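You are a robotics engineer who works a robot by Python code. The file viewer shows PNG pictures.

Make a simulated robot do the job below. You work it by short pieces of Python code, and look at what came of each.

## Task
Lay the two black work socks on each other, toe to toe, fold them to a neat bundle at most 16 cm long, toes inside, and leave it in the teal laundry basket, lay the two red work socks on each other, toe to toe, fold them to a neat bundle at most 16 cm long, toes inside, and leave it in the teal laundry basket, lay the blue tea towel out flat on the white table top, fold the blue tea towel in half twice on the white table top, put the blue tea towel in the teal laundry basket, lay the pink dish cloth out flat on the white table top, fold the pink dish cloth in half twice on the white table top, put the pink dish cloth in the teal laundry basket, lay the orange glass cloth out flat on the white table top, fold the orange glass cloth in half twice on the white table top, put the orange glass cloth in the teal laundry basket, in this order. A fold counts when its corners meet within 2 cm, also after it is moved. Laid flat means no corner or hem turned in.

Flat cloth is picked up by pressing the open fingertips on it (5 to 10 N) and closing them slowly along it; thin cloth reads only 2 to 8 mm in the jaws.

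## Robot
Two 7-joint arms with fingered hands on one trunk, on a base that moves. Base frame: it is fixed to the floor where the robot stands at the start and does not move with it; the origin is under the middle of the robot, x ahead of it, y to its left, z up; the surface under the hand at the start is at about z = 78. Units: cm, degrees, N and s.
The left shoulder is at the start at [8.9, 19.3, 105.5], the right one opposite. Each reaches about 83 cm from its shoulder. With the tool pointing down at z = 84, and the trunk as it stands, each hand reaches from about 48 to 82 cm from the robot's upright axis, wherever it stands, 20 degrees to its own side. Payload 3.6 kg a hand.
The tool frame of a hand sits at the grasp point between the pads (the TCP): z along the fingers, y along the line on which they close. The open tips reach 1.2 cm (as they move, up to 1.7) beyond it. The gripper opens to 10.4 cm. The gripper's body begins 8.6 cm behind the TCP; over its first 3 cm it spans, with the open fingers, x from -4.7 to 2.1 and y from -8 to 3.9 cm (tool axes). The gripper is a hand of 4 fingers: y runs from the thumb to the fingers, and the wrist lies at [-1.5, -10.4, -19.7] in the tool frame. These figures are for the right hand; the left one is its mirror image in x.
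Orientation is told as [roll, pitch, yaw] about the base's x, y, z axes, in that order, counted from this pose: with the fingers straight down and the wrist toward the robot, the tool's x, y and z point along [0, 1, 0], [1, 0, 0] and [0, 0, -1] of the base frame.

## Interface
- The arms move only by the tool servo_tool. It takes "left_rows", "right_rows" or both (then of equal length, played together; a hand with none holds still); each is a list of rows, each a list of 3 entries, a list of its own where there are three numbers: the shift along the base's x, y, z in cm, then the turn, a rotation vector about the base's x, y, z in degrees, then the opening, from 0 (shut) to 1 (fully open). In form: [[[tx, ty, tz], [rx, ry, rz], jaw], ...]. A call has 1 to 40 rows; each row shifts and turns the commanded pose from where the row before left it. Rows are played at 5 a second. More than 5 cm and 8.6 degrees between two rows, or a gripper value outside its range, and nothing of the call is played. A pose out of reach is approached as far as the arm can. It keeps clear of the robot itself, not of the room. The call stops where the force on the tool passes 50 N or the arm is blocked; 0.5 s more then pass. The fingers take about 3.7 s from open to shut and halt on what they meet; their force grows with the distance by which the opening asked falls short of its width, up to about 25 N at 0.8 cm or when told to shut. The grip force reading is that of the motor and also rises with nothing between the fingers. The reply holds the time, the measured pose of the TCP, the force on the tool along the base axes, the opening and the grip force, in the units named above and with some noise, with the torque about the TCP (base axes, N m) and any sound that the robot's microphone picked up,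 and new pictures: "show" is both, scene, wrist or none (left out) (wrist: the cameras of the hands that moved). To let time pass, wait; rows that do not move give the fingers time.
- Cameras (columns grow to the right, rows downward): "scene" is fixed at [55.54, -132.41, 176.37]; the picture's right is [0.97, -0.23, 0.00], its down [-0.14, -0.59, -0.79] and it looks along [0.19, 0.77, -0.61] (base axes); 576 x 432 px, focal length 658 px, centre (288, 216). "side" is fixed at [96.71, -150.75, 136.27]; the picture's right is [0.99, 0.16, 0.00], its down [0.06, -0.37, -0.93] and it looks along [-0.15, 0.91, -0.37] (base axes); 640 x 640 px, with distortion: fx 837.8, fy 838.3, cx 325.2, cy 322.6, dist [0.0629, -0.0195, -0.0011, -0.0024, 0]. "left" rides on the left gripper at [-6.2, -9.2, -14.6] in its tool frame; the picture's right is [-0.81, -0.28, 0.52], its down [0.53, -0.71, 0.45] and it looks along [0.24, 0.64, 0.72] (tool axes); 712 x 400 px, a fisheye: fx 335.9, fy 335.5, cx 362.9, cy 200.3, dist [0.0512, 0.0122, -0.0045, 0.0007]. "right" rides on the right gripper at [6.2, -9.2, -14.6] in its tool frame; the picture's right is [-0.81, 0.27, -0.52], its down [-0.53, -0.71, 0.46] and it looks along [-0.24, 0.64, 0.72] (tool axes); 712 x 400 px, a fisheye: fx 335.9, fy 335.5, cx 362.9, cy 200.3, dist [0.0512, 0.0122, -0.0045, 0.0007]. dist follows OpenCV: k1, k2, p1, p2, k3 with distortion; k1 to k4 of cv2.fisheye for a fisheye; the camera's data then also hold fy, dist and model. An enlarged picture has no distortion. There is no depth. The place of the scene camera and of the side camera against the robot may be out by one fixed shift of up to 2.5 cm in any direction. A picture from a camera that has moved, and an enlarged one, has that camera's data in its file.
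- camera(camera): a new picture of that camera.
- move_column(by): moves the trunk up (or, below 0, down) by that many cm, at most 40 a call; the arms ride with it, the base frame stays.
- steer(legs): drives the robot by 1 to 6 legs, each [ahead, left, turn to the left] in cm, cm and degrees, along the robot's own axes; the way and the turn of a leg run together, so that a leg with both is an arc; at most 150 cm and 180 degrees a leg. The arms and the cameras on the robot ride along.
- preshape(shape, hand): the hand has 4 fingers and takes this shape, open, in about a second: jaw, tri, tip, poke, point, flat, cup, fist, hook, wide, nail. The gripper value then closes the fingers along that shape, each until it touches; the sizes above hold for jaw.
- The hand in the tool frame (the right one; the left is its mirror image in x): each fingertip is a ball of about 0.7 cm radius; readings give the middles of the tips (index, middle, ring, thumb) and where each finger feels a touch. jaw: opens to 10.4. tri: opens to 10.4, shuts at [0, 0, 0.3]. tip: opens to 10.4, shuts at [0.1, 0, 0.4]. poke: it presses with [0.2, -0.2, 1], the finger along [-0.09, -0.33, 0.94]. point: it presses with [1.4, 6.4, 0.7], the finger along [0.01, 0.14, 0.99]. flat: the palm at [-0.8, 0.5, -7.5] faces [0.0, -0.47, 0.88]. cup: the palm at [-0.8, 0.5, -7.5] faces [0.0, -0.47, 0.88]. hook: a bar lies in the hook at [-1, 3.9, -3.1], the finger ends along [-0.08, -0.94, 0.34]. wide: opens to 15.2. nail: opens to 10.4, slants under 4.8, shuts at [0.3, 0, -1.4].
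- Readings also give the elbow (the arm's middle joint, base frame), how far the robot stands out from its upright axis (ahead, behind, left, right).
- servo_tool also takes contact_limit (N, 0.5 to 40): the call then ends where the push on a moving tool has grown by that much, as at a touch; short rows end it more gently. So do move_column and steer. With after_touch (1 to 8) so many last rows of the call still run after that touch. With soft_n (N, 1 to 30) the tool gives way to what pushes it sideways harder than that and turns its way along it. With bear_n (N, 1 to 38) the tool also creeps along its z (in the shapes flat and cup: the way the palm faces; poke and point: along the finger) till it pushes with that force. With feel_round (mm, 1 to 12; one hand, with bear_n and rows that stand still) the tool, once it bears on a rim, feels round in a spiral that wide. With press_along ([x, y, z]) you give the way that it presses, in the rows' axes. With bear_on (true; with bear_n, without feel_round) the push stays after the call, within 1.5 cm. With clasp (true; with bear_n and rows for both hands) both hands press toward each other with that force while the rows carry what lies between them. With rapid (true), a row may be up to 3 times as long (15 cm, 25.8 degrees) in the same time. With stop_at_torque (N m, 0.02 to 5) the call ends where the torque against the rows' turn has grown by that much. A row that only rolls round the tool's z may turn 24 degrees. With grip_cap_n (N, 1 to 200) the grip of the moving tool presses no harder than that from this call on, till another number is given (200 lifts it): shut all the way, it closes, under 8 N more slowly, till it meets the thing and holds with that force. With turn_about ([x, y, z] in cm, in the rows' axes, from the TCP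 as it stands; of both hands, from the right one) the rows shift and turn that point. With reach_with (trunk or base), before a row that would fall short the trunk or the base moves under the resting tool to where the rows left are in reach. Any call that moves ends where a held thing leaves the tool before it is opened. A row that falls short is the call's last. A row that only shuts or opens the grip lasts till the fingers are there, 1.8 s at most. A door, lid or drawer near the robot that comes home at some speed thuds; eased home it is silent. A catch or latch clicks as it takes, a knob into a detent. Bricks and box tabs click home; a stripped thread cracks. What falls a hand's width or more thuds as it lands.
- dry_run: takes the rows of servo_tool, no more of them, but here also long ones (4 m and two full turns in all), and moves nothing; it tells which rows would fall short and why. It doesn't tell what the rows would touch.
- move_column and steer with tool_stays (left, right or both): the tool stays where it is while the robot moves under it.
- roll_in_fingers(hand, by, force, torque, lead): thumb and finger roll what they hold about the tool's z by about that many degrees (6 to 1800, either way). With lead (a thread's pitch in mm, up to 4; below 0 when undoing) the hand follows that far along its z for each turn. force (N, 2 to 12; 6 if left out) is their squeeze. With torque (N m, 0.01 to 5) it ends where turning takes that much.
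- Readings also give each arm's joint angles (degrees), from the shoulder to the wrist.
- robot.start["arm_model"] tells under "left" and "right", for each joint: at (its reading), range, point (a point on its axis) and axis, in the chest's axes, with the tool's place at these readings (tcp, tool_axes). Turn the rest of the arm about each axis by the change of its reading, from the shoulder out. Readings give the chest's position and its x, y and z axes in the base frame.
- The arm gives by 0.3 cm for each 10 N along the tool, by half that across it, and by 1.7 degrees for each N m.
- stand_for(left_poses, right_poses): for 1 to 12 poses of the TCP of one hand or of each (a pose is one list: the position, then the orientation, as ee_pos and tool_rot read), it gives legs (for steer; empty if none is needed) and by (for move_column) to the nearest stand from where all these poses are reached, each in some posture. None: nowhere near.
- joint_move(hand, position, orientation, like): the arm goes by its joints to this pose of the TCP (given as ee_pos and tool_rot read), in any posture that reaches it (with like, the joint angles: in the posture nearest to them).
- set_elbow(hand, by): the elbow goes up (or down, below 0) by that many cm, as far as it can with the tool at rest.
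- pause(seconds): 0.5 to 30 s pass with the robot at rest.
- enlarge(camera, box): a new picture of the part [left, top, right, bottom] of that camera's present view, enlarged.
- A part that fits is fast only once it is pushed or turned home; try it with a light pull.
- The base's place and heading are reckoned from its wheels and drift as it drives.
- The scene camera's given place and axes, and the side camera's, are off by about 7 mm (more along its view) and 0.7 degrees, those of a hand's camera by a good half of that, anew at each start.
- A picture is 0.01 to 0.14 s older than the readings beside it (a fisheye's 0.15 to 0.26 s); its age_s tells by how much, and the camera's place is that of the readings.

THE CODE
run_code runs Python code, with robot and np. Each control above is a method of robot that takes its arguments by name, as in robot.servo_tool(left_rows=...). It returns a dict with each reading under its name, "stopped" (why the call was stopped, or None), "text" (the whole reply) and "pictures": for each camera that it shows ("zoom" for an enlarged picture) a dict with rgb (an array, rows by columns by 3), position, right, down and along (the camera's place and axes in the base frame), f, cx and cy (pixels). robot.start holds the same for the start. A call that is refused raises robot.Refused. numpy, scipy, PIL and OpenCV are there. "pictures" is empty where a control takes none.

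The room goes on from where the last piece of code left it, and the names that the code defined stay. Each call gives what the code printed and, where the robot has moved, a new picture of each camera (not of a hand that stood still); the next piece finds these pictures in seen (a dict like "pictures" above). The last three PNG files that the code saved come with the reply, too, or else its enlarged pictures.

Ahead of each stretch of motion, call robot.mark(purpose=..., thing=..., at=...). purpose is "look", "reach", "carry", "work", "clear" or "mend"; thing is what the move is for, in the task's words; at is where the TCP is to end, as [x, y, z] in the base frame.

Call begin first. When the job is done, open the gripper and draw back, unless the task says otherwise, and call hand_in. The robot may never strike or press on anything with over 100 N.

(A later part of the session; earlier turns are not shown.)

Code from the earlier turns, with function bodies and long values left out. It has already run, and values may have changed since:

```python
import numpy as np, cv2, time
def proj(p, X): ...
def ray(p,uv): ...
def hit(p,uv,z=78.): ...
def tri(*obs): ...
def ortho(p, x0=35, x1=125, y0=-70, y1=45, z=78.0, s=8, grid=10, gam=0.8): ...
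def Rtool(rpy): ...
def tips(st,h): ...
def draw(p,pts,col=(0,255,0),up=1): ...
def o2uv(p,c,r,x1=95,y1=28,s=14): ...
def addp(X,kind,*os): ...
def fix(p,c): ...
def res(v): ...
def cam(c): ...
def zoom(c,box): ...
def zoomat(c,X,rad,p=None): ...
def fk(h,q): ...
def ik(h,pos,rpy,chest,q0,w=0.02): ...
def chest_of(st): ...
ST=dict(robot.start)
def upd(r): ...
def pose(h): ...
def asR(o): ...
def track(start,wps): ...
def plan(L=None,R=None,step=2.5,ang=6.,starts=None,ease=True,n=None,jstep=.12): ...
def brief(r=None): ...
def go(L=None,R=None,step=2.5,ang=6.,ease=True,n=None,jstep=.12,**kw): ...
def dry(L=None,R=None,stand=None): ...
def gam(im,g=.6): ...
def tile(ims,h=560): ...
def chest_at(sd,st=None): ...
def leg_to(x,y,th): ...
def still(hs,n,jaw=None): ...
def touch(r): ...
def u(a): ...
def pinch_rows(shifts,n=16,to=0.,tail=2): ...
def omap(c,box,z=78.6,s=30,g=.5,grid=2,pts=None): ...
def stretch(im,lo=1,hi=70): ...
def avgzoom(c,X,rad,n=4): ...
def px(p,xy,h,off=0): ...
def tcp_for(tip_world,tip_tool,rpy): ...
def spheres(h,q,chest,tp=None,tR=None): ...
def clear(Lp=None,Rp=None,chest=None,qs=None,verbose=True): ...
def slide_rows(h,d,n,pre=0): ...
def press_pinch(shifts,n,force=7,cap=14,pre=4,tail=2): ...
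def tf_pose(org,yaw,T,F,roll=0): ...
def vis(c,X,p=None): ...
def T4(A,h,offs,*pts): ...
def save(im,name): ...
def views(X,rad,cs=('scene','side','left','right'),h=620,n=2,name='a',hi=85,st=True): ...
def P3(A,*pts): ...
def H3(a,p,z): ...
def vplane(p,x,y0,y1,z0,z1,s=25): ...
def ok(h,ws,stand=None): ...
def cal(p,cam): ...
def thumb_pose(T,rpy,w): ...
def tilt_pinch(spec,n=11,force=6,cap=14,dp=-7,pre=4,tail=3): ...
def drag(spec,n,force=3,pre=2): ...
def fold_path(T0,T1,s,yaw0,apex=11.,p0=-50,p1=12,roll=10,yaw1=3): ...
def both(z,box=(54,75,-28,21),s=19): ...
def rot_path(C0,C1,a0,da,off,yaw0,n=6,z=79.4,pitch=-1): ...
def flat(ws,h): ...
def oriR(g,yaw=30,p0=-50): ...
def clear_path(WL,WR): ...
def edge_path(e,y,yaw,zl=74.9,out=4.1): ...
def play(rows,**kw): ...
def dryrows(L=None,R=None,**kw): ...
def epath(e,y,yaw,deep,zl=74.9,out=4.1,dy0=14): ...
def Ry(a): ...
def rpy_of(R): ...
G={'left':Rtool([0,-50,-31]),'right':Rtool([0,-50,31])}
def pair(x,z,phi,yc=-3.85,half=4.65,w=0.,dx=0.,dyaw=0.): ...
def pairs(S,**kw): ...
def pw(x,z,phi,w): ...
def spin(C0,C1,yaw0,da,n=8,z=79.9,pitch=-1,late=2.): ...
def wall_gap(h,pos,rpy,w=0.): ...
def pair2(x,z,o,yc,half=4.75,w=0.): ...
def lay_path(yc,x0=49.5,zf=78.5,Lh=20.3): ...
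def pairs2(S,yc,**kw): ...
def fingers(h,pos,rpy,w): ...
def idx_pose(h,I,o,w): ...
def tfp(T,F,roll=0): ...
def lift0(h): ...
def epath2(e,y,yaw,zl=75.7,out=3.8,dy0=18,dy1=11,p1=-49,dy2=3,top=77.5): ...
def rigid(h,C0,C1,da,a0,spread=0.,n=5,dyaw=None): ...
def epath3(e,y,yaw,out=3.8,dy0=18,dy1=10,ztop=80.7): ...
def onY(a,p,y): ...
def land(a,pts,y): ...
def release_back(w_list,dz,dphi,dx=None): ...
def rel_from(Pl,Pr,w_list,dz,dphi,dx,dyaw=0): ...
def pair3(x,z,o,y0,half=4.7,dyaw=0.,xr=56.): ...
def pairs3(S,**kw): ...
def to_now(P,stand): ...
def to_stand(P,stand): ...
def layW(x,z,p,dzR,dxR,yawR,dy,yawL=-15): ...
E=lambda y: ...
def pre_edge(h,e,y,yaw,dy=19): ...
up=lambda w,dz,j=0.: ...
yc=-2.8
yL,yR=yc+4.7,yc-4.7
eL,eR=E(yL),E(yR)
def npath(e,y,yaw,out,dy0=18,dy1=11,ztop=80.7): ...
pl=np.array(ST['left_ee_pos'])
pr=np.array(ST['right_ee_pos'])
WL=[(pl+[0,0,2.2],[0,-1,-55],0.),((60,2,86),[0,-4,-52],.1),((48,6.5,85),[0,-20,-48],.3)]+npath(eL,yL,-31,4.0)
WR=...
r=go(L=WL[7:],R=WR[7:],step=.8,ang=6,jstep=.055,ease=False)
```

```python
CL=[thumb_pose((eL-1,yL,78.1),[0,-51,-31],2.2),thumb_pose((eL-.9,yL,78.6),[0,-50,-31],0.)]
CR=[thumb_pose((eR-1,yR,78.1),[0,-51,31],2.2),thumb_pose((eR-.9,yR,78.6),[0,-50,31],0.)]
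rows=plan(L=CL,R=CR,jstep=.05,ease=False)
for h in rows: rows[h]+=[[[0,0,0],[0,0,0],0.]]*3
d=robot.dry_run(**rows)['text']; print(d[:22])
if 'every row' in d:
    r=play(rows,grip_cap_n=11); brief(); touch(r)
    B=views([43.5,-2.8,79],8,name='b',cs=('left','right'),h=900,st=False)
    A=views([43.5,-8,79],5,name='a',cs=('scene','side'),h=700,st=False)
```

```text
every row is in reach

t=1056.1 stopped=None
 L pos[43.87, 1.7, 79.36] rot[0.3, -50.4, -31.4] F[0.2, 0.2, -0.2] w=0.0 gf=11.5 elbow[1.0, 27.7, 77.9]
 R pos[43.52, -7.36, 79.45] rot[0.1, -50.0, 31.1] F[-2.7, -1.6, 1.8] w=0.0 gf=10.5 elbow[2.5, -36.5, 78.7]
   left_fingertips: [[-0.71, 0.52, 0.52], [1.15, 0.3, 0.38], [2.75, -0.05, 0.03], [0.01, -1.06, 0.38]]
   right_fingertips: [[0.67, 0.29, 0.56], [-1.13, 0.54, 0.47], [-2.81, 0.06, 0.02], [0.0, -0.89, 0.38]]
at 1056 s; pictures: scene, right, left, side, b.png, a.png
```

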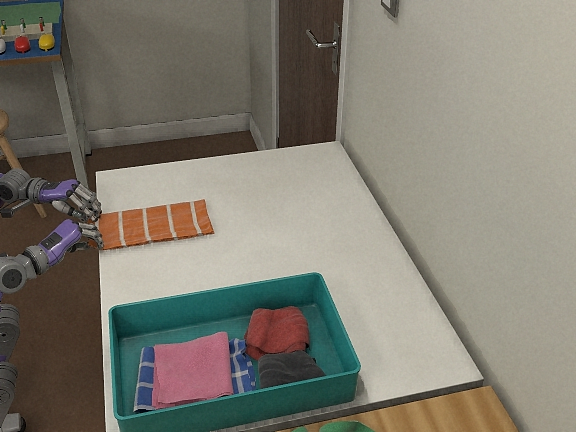

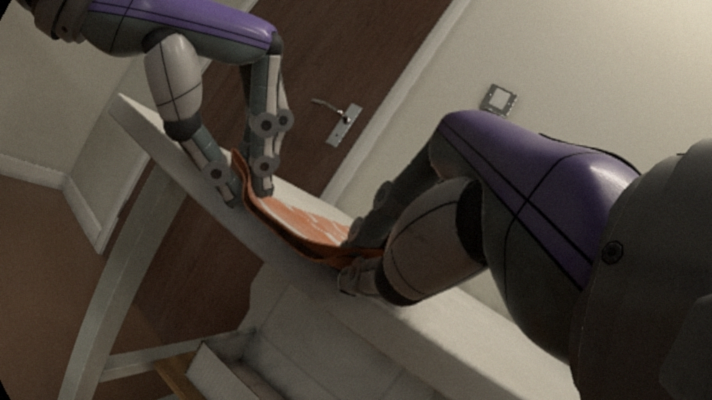

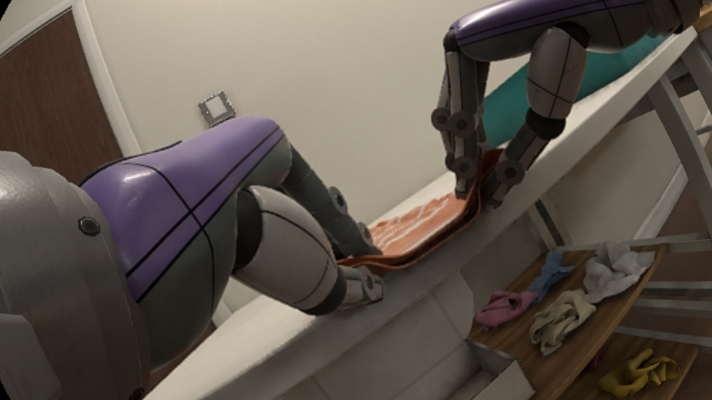

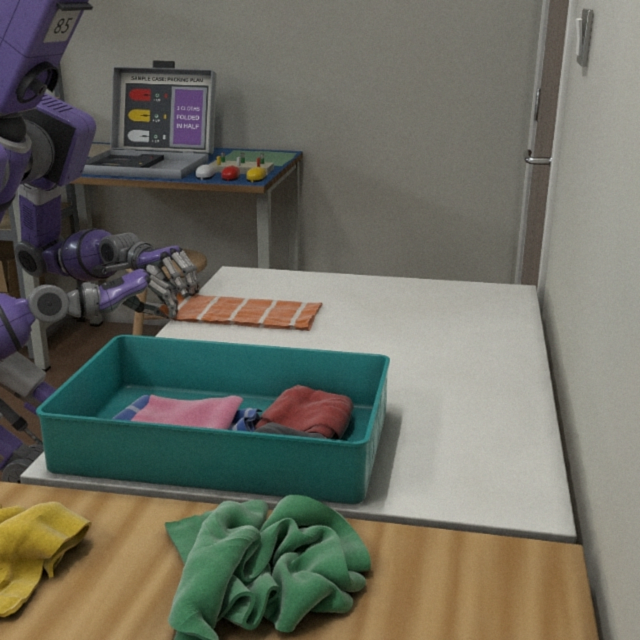

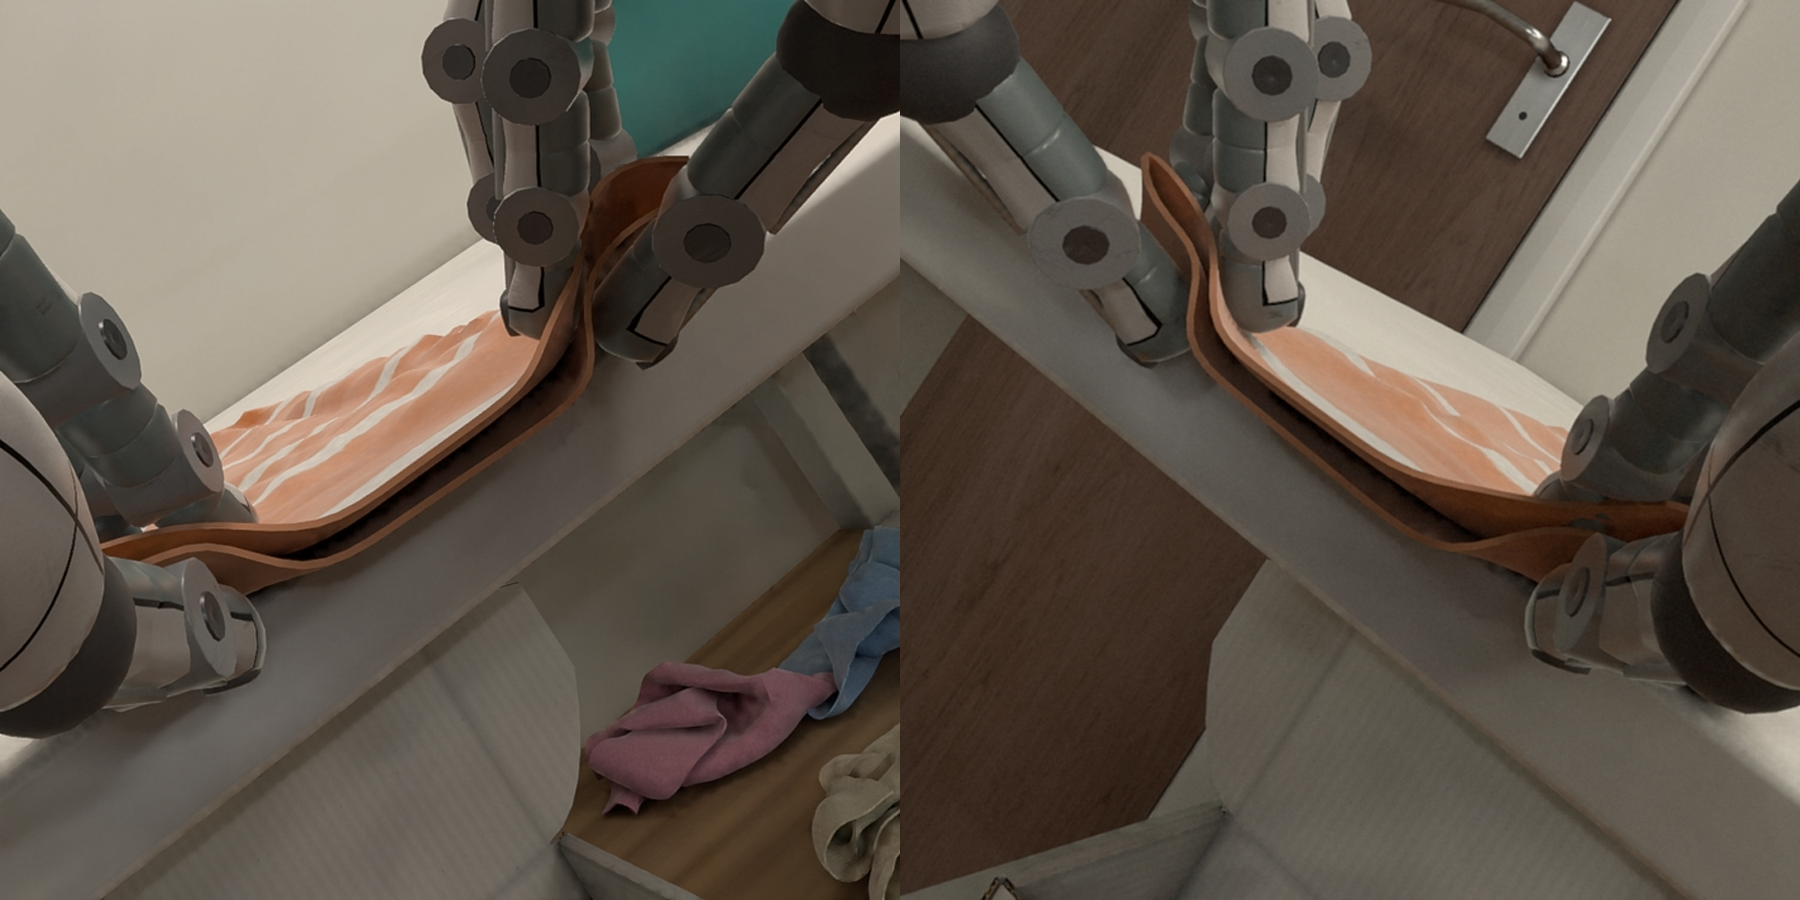

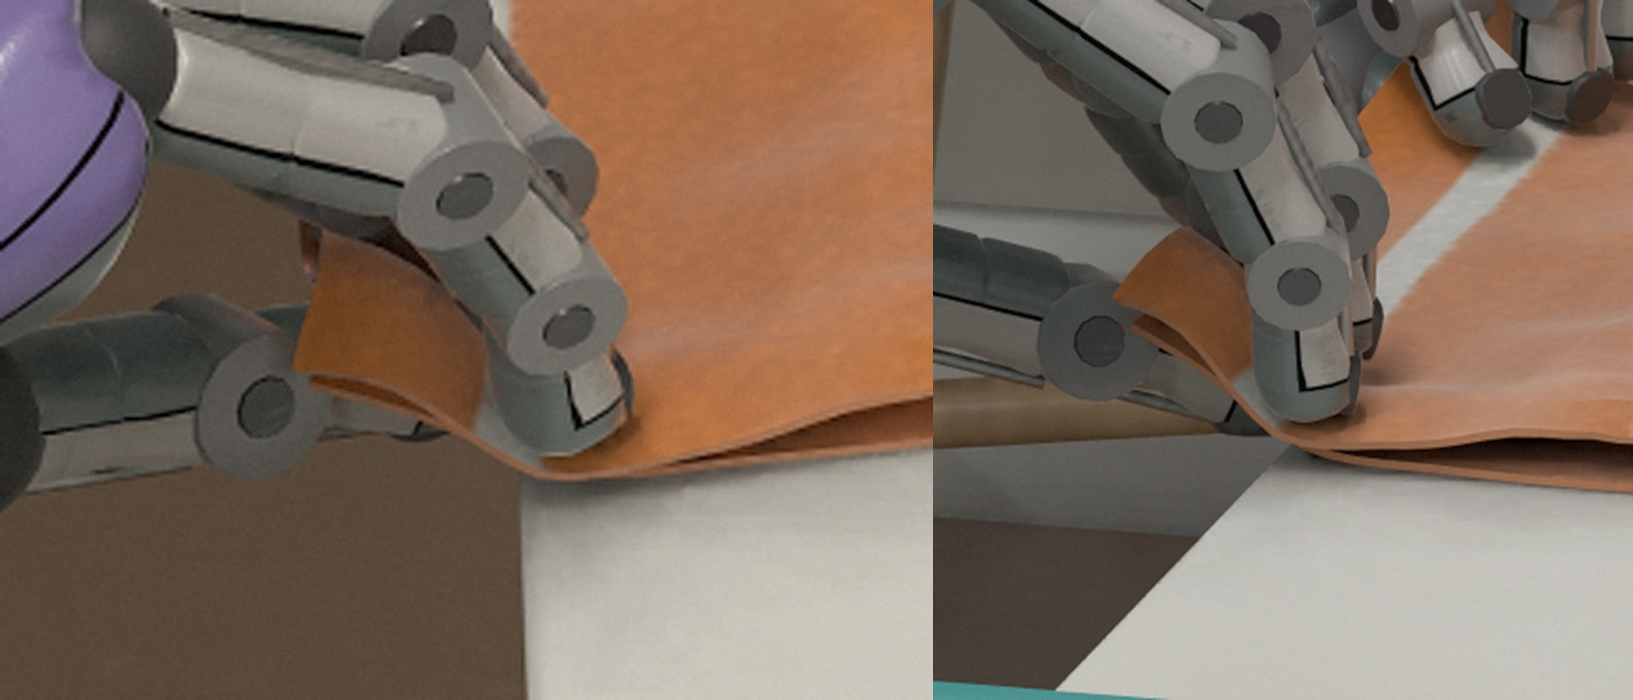

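```python
WL,WR=pairs([(45.3,81.5,11),(48.5,88,28),(50.5,97,38),(50.5,107,45)],yc=yc,half=4.75,dx=.12)
d=dryrows(L=WL,R=WR,step=1.8,ang=5); print(d); clear_path(WL,WR)
if 'every row' in d:
    robot.mark(purpose='work',thing='orange glass cloth',at=[50.5,-2.8,107])
    r=go(L=WL,R=WR,step=1.8,ang=5); touch(r)
    A=views([51,-3,92],18,name='a',st=False)
    B=views([52,-3,81],9,name='b',st=False)
```

```text
N=19 every row is in reach
(4.6, 'fingers', 'fingers') (4.6, 'fingers', 'fingers') (4.6, 'fingers', 'fingers') (4.3, 'fingers', 'fingers') 
t=1060.4 stopped=None
 L pos[51.3, 1.81, 107.39] rot[-21.4, -8.5, -19.4] F[-0.1, -0.3, -0.5] w=0.0 gf=11.2 elbow[37.4, 30.5, 100.0]
 R pos[51.06, -7.4, 107.32] rot[21.3, -8.6, 19.6] F[0.0, -0.1, 0.0] w=0.0 gf=11.1 elbow[37.2, -36.4, 100.1]
   left_fingertips: [[-0.89, 0.38, 0.45], [1.15, 0.3, 0.38], [2.75, -0.05, 0.03], [0.01, -1.06, 0.38]]
   right_fingertips: [[0.73, 0.43, 0.38], [-1.13, 0.54, 0.47], [-2.81, 0.06, 0.02], [0.01, -1.05, 0.38]]
at 1062 s; pictures: scene, right, left, side, a.png, b.png
```

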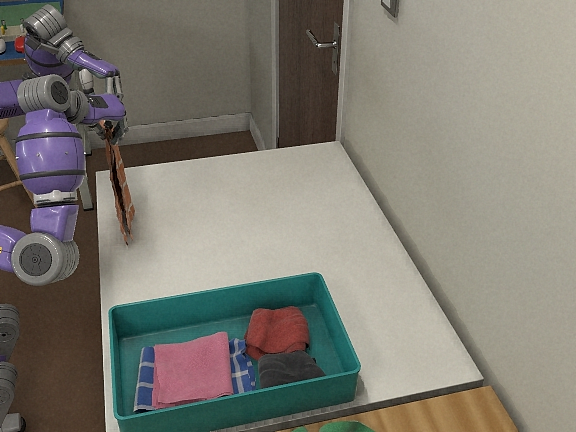

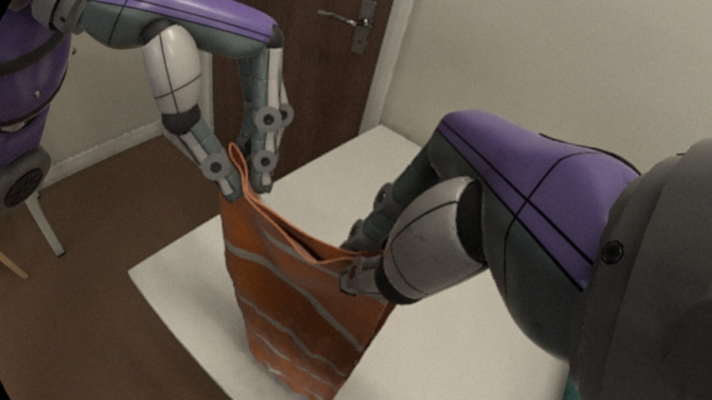

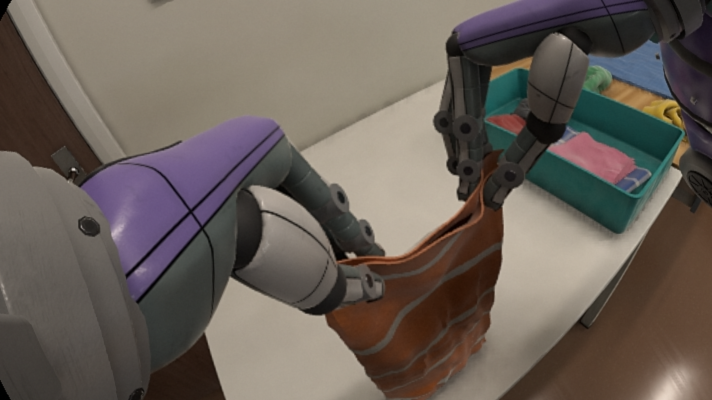

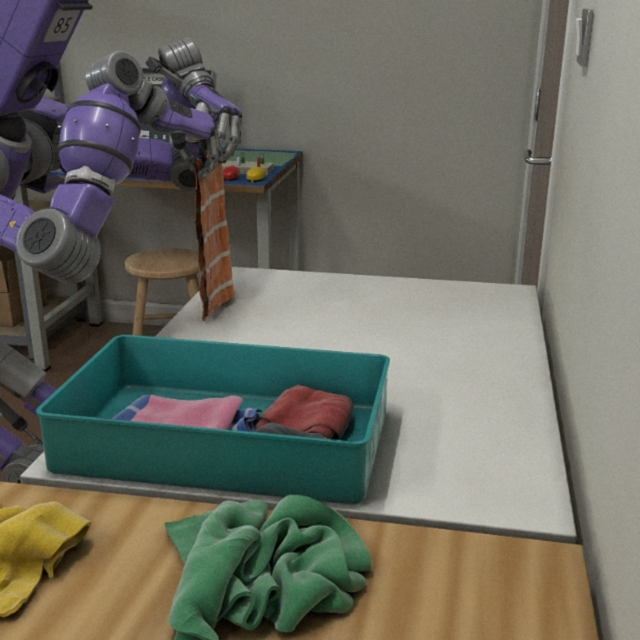

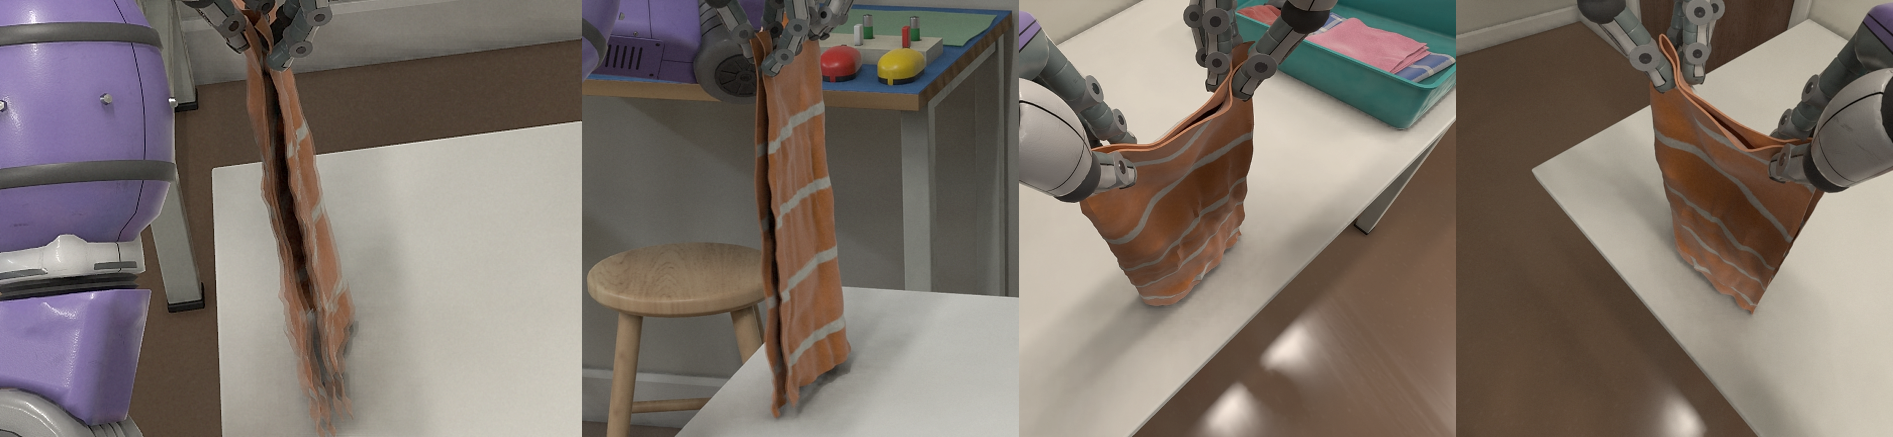

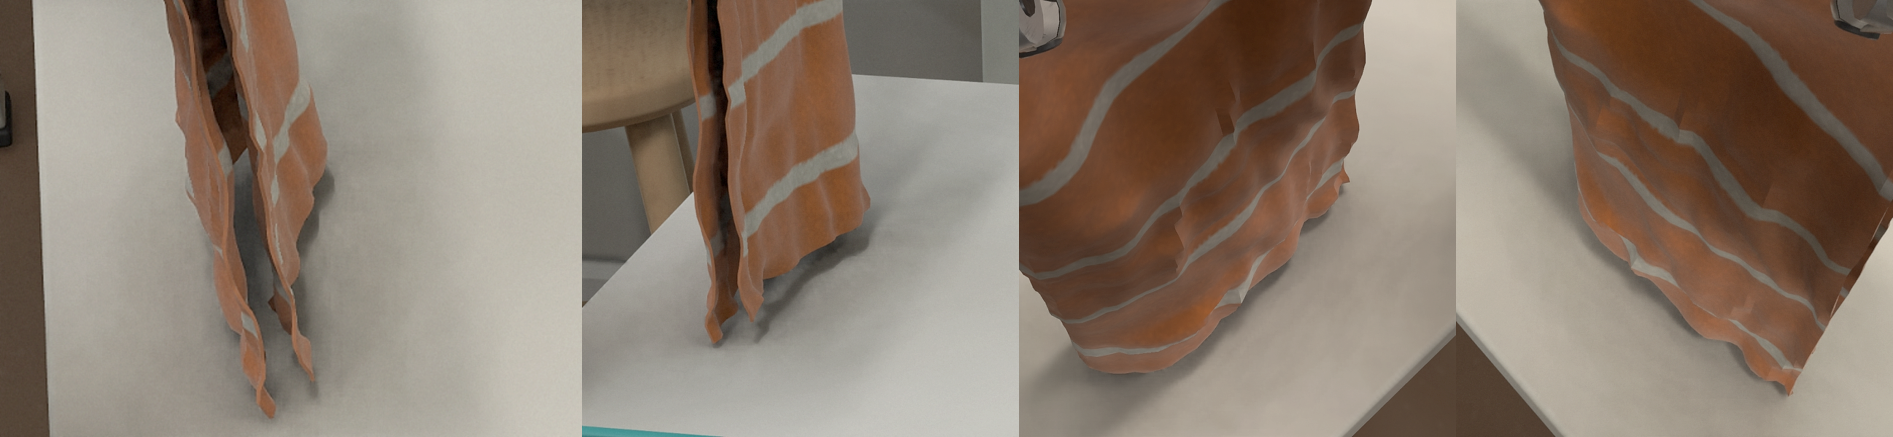

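```python
B=views([52,-9,80],4,name='b',cs=('scene','side','right','left'),h=620,n=1,st=False)
C=views([51,-9.5,108],3.5,name='c',cs=('scene','side','right','left'),h=620,n=1,st=False)
```

```text
at 1062 s; pictures: b.png, c.png
```

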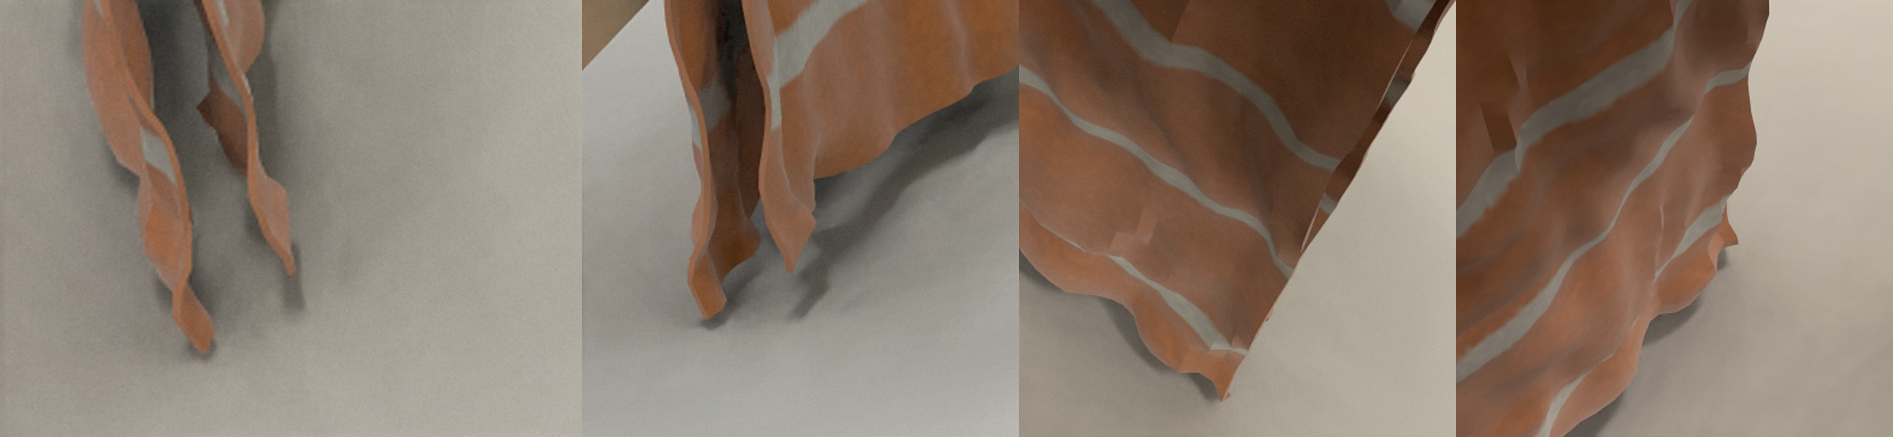

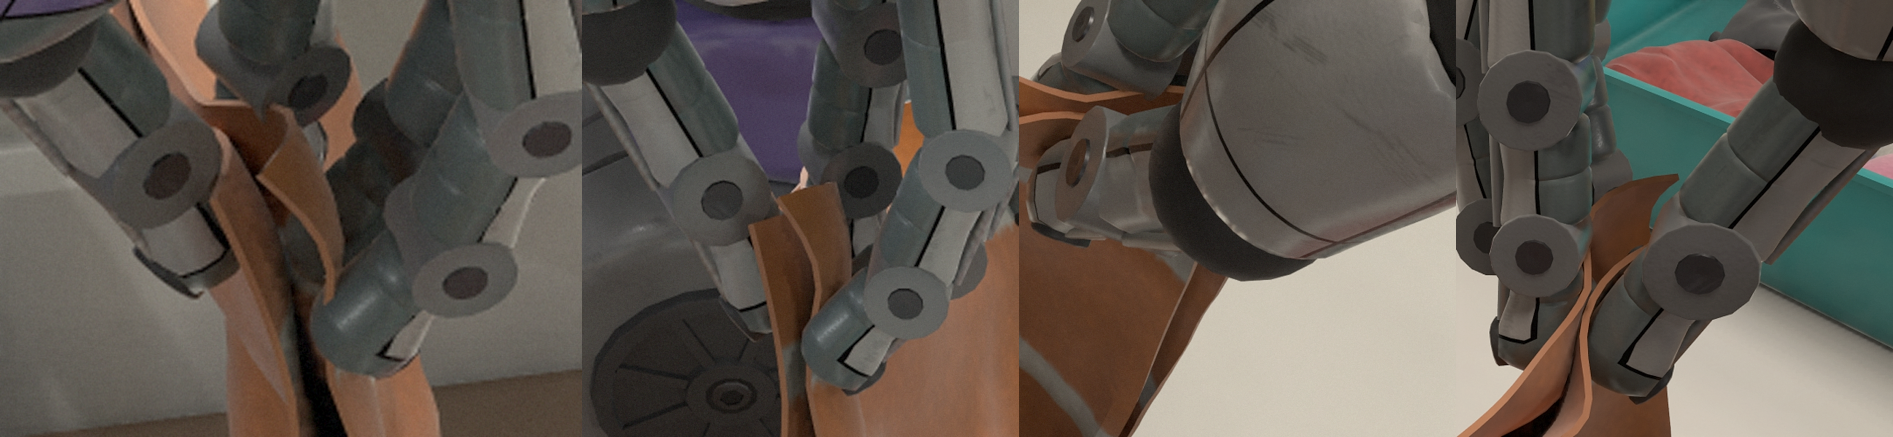

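```python
print('near free',P3(B,(203,352),(707,319),None,None),P3(B,(203,352),(707,319),(1224,400),(1737,243)))
print('far free',P3(B,(292,275),(792,271),None,None))
print('near held',P3(C,(213,130),(750,224),None,None),'far held',P3(C,(258,174),(780,197),None,None))
print(onY(C[1],(750,224),-10),onY(C[1],(780,197),-10))
```

```text
near free (array([50.41, -9.59, 78.23]), [0.01, 0.01]) (array([50.55, -9.96, 78.49]), [0.12, 0.11, 0.12, 0.12])
far free (array([51.85, -9.13, 79.04]), [0.02, 0.02])
near held (array([ 49.87,  -7.67, 108.09]), [0.36, 0.36]) far held (array([ 50.68,  -9.45, 108.67]), [0.02, 0.02])
[ 50.34830817 -10.         108.32973806] [ 50.86786776 -10.         108.7887979 ]
at 1062 s; pictures: none, as the robot has not moved
```

```python
for o in ([30,17,9],[20,20,12],[15,20,15],[15,20,20],[20,15,15],[12,18,22]):
    Pl,Pr=pair3(67.3,81.4,o,yc,half=4.75)
    d,_=clear(Pl,Pr,verbose=False)
    print(o,d,fingers('right',Pr[0],Pr[1],0.).tolist(),dry(L=[Pl],R=[Pr]).split('\n')[0][:120])
# yaw range of one pressing hand
for h,ys in (('right',[170,160,150,140,130,120,-20,-30,-40,-50]),('left',[90,80,70,60,50,-90,-100,-110,-120,-130,-140])):
    out=[]
    for y in ys:
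        x=63 if (h=='right' and y>0) or (h=='left' and y>0) else 49.5
        q,e,_=ik(h,np.array([x,-2.8,79.5]),Rtool([0,-1,y]),chest_of(ST),np.array(ST[h+'_joint angles'],float))
        out.append((y,round(float(e),2)))
    print(h,out)
```

```text
[30, 17, 9] (6.7, 'fingers', 'fingers') [[68.6, -6.8, 81.2], [68.6, -8.2, 80.4], [68.8, -9.9, 79.9], [67.2, -7.5, 81.4], [72.0, -11.4, 81.9]] every row is in reach
[20, 20, 12] (2.8, 'cam', 'cam') [[68.5, -6.7, 81.0], [68.7, -8.3, 80.4], [69.1, -9.9, 80.2], [67.2, -7.6, 81.4], [72.4, -10.7, 82.4]] every row is in reach
[15, 20, 15] (1.2, 'cam', 'cam') [[68.5, -6.6, 80.9], [68.8, -8.2, 80.5], [69.3, -9.8, 80.5], [67.2, -7.6, 81.4], [72.6, -10.2, 82.7]] every row is in reach
[15, 20, 20] (1.1, 'cam', 'cam') [[68.4, -6.5, 80.9], [68.8, -8.1, 80.5], [69.5, -9.7, 80.5], [67.2, -7.6, 81.4], [72.8, -9.7, 82.7]] every row is in reach
[20, 15, 15] (4.9, 'fingers', 'fingers') [[68.5, -6.6, 81.1], [68.8, -8.2, 80.6], [69.3, -9.8, 80.3], [67.2, -7.6, 81.4], [72.5, -10.5, 82.7]] every row is in reach
[12, 18, 22] (0.7, 'cam', 'cam') [[68.4, -6.5, 81.0], [68.9, -8.0, 80.6], [69.6, -9.6, 80.6], [67.2, -7.6, 81.4], [72.9, -9.4, 83.1]] every row is in reach
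right [(170, 5.64), (160, 5.02), (150, 4.21), (140, 3.21), (130, 2.05), (120, 0.76), (-20, 0.0), (-30, 0.0), (-40, 0.0), (-50, 0.0)]
left [(90, 0.0), (80, 0.0), (70, 0.0), (60, 0.0), (50, 0.0), (-90, 0.0), (-100, 0.0), (-110, 0.0), (-120, 0.0), (-130, 0.0), (-140, 0.0)]
at 1062 s; pictures: scene, side
```

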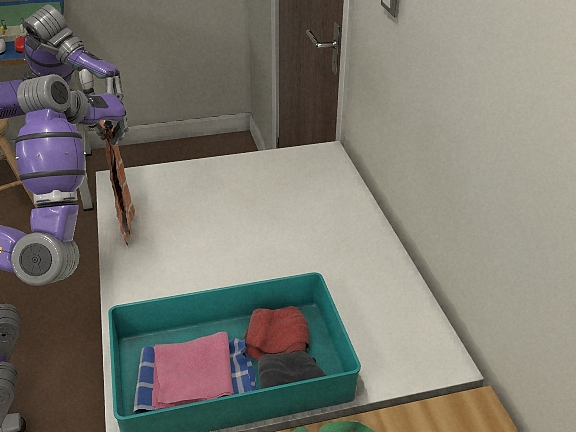

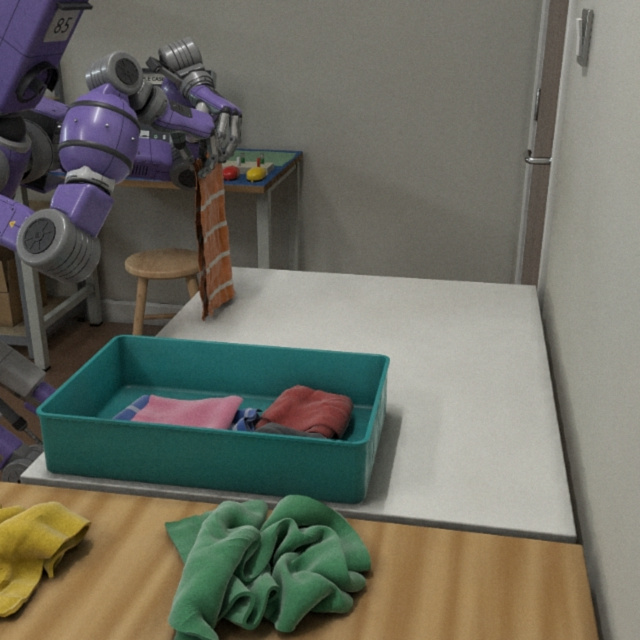

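```python
o0=[21,-9,19.5]
SA=[(52.5,108.8,o0),(60,109.3,o0),(67.6,108.4,[20,-11,20])]
SB=[(66.9,105.8,[20,-11,20]),(63.5,103.3,[20,-11,20]),(59.5,100.3,[20,-11,20]),(55.5,96.3,[20,-10,20]),(52.4,92.3,[21,-8,19])]
SC=[(53.3,90.3,[22,-4,18]),(56.3,87.3,[23,2,16]),(59.3,84.8,[24,8,13]),(62.3,82.7,[25,13,11]),(64.2,81.5,[25,16,10])]
WL,WR=pairs3(SA+SB+SC,y0=yc,half=4.75)
print(dryrows(L=WL,R=WR,step=2,ang=5)); clear_path(WL,WR)
WL,WR=pairs3(SA,y0=yc,half=4.75)
robot.mark(purpose='work',thing='orange glass cloth',at=[64.2,-2.8,81.5])
r=go(L=WL,R=WR,step=1.2,ang=5); touch(r)
B=views([68,-3,83],10,name='b',st=False)
```

```text
N=31 every row is in reach
(4.4, 'fingers', 'fingers') (3.6, 'fingers', 'fingers') (3.4, 'fingers', 'fingers') (4.0, 'fingers', 'fingers') (4.5, 'fingers', 'fingers') (4.0, 'fingers', 'fingers') (4.3, 'fingers', 'fingers') (4.8, 'fingers', 'fingers') (5.0, 'fingers', 'fingers') (4.2, 'fingers', 'fingers') (4.6, 'fingers', 'fingers') (5.8, 'fingers', 'fingers') (6.3, 'fingers', 'fingers') 
t=1066.0 stopped=None
 L pos[68.33, 1.81, 108.78] rot[-20.3, -10.8, -20.0] F[0.0, -0.4, -0.1] w=0.0 gf=10.8 elbow[40.1, 25.3, 104.9]
 R pos[68.34, -7.4, 108.75] rot[20.0, -11.2, 20.1] F[-0.3, -0.3, -0.1] w=0.0 gf=11.3 elbow[40.1, -30.5, 104.6]
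   left_fingertips: [[-0.89, 0.38, 0.45], [1.15, 0.3, 0.38], [2.75, -0.05, 0.03], [0.01, -1.06, 0.38]]
   right_fingertips: [[0.73, 0.43, 0.38], [-1.13, 0.54, 0.47], [-2.81, 0.06, 0.02], [0.01, -1.05, 0.38]]
at 1067 s; pictures: scene, right, left, side, b.png
```

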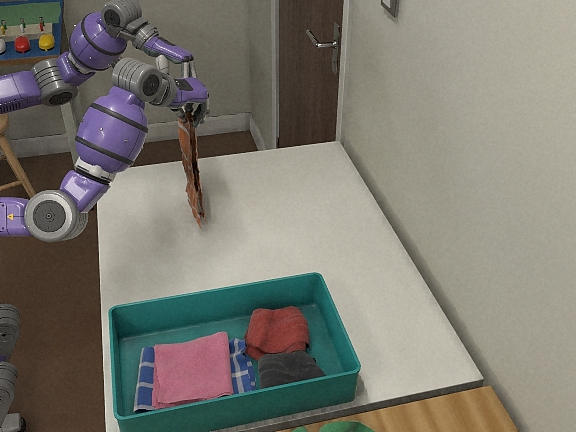

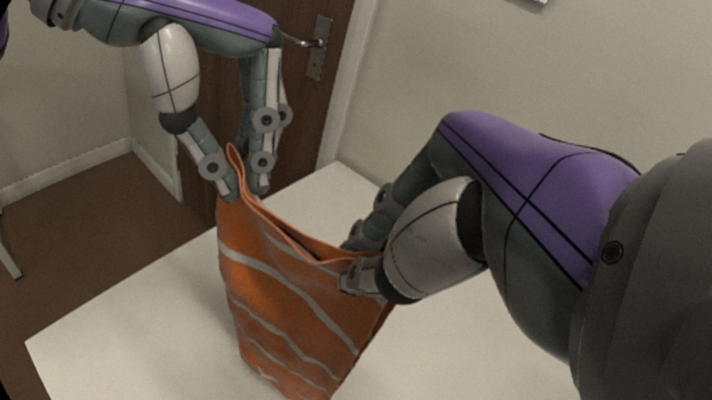

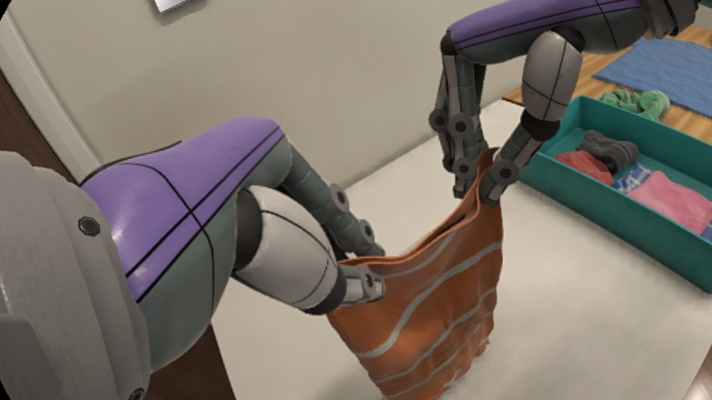

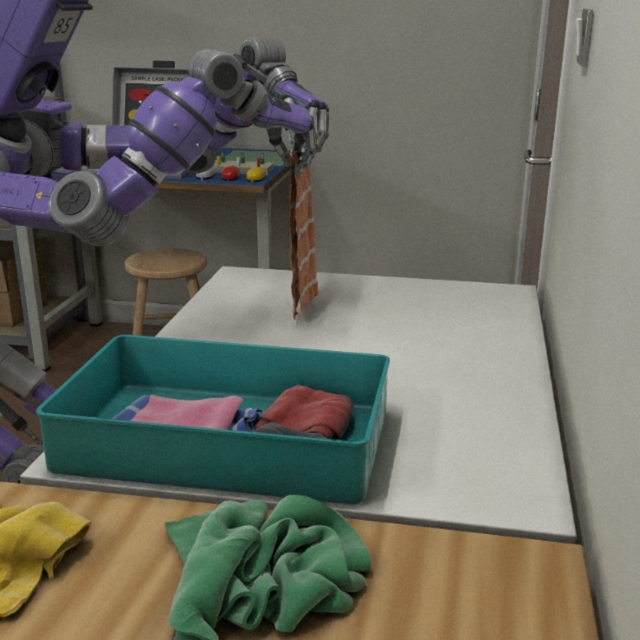

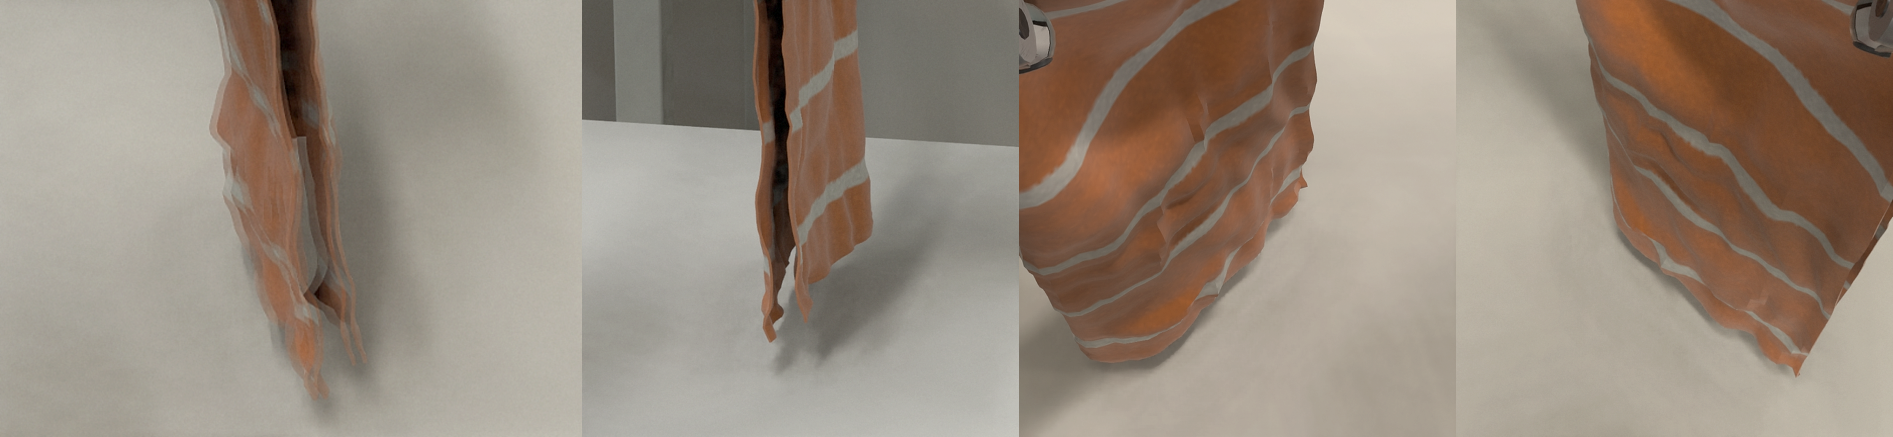

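```python
SB=[(66.3,106.0,[20,-11,20]),(63.2,103.4,[20,-11,20]),(59.3,100.3,[20,-11,20]),(55.4,96.3,[20,-10,20]),(52.4,92.3,[21,-8,19])]
WL,WR=pairs3(SB,y0=yc,half=4.75)
r=go(L=WL,R=WR,step=1.4,ang=5); touch(r)
A=views([60,-3,84],13,name='a',cs=('scene','side'),h=800,st=False)
B=views([67,-9.5,79],4,name='b',cs=('scene','side'),h=700,st=False)
```

```text
t=1071.0 stopped=None
 L pos[53.1, 1.83, 92.68] rot[-20.8, -8.1, -19.1] F[0.2, -0.5, 0.2] w=0.0 gf=10.5 elbow[31.8, 34.1, 91.8]
 R pos[53.04, -7.38, 92.75] rot[20.9, -8.0, 19.0] F[-0.1, -0.3, -0.6] w=0.0 gf=11.0 elbow[31.9, -38.9, 90.9]
   left_fingertips: [[-0.89, 0.38, 0.45], [1.15, 0.3, 0.38], [2.75, -0.05, 0.03], [0.01, -1.06, 0.38]]
   right_fingertips: [[0.73, 0.43, 0.38], [-1.13, 0.54, 0.47], [-2.81, 0.06, 0.02], [0.01, -1.05, 0.38]]
at 1071 s; pictures: scene, right, left, side, a.png, b.png
```

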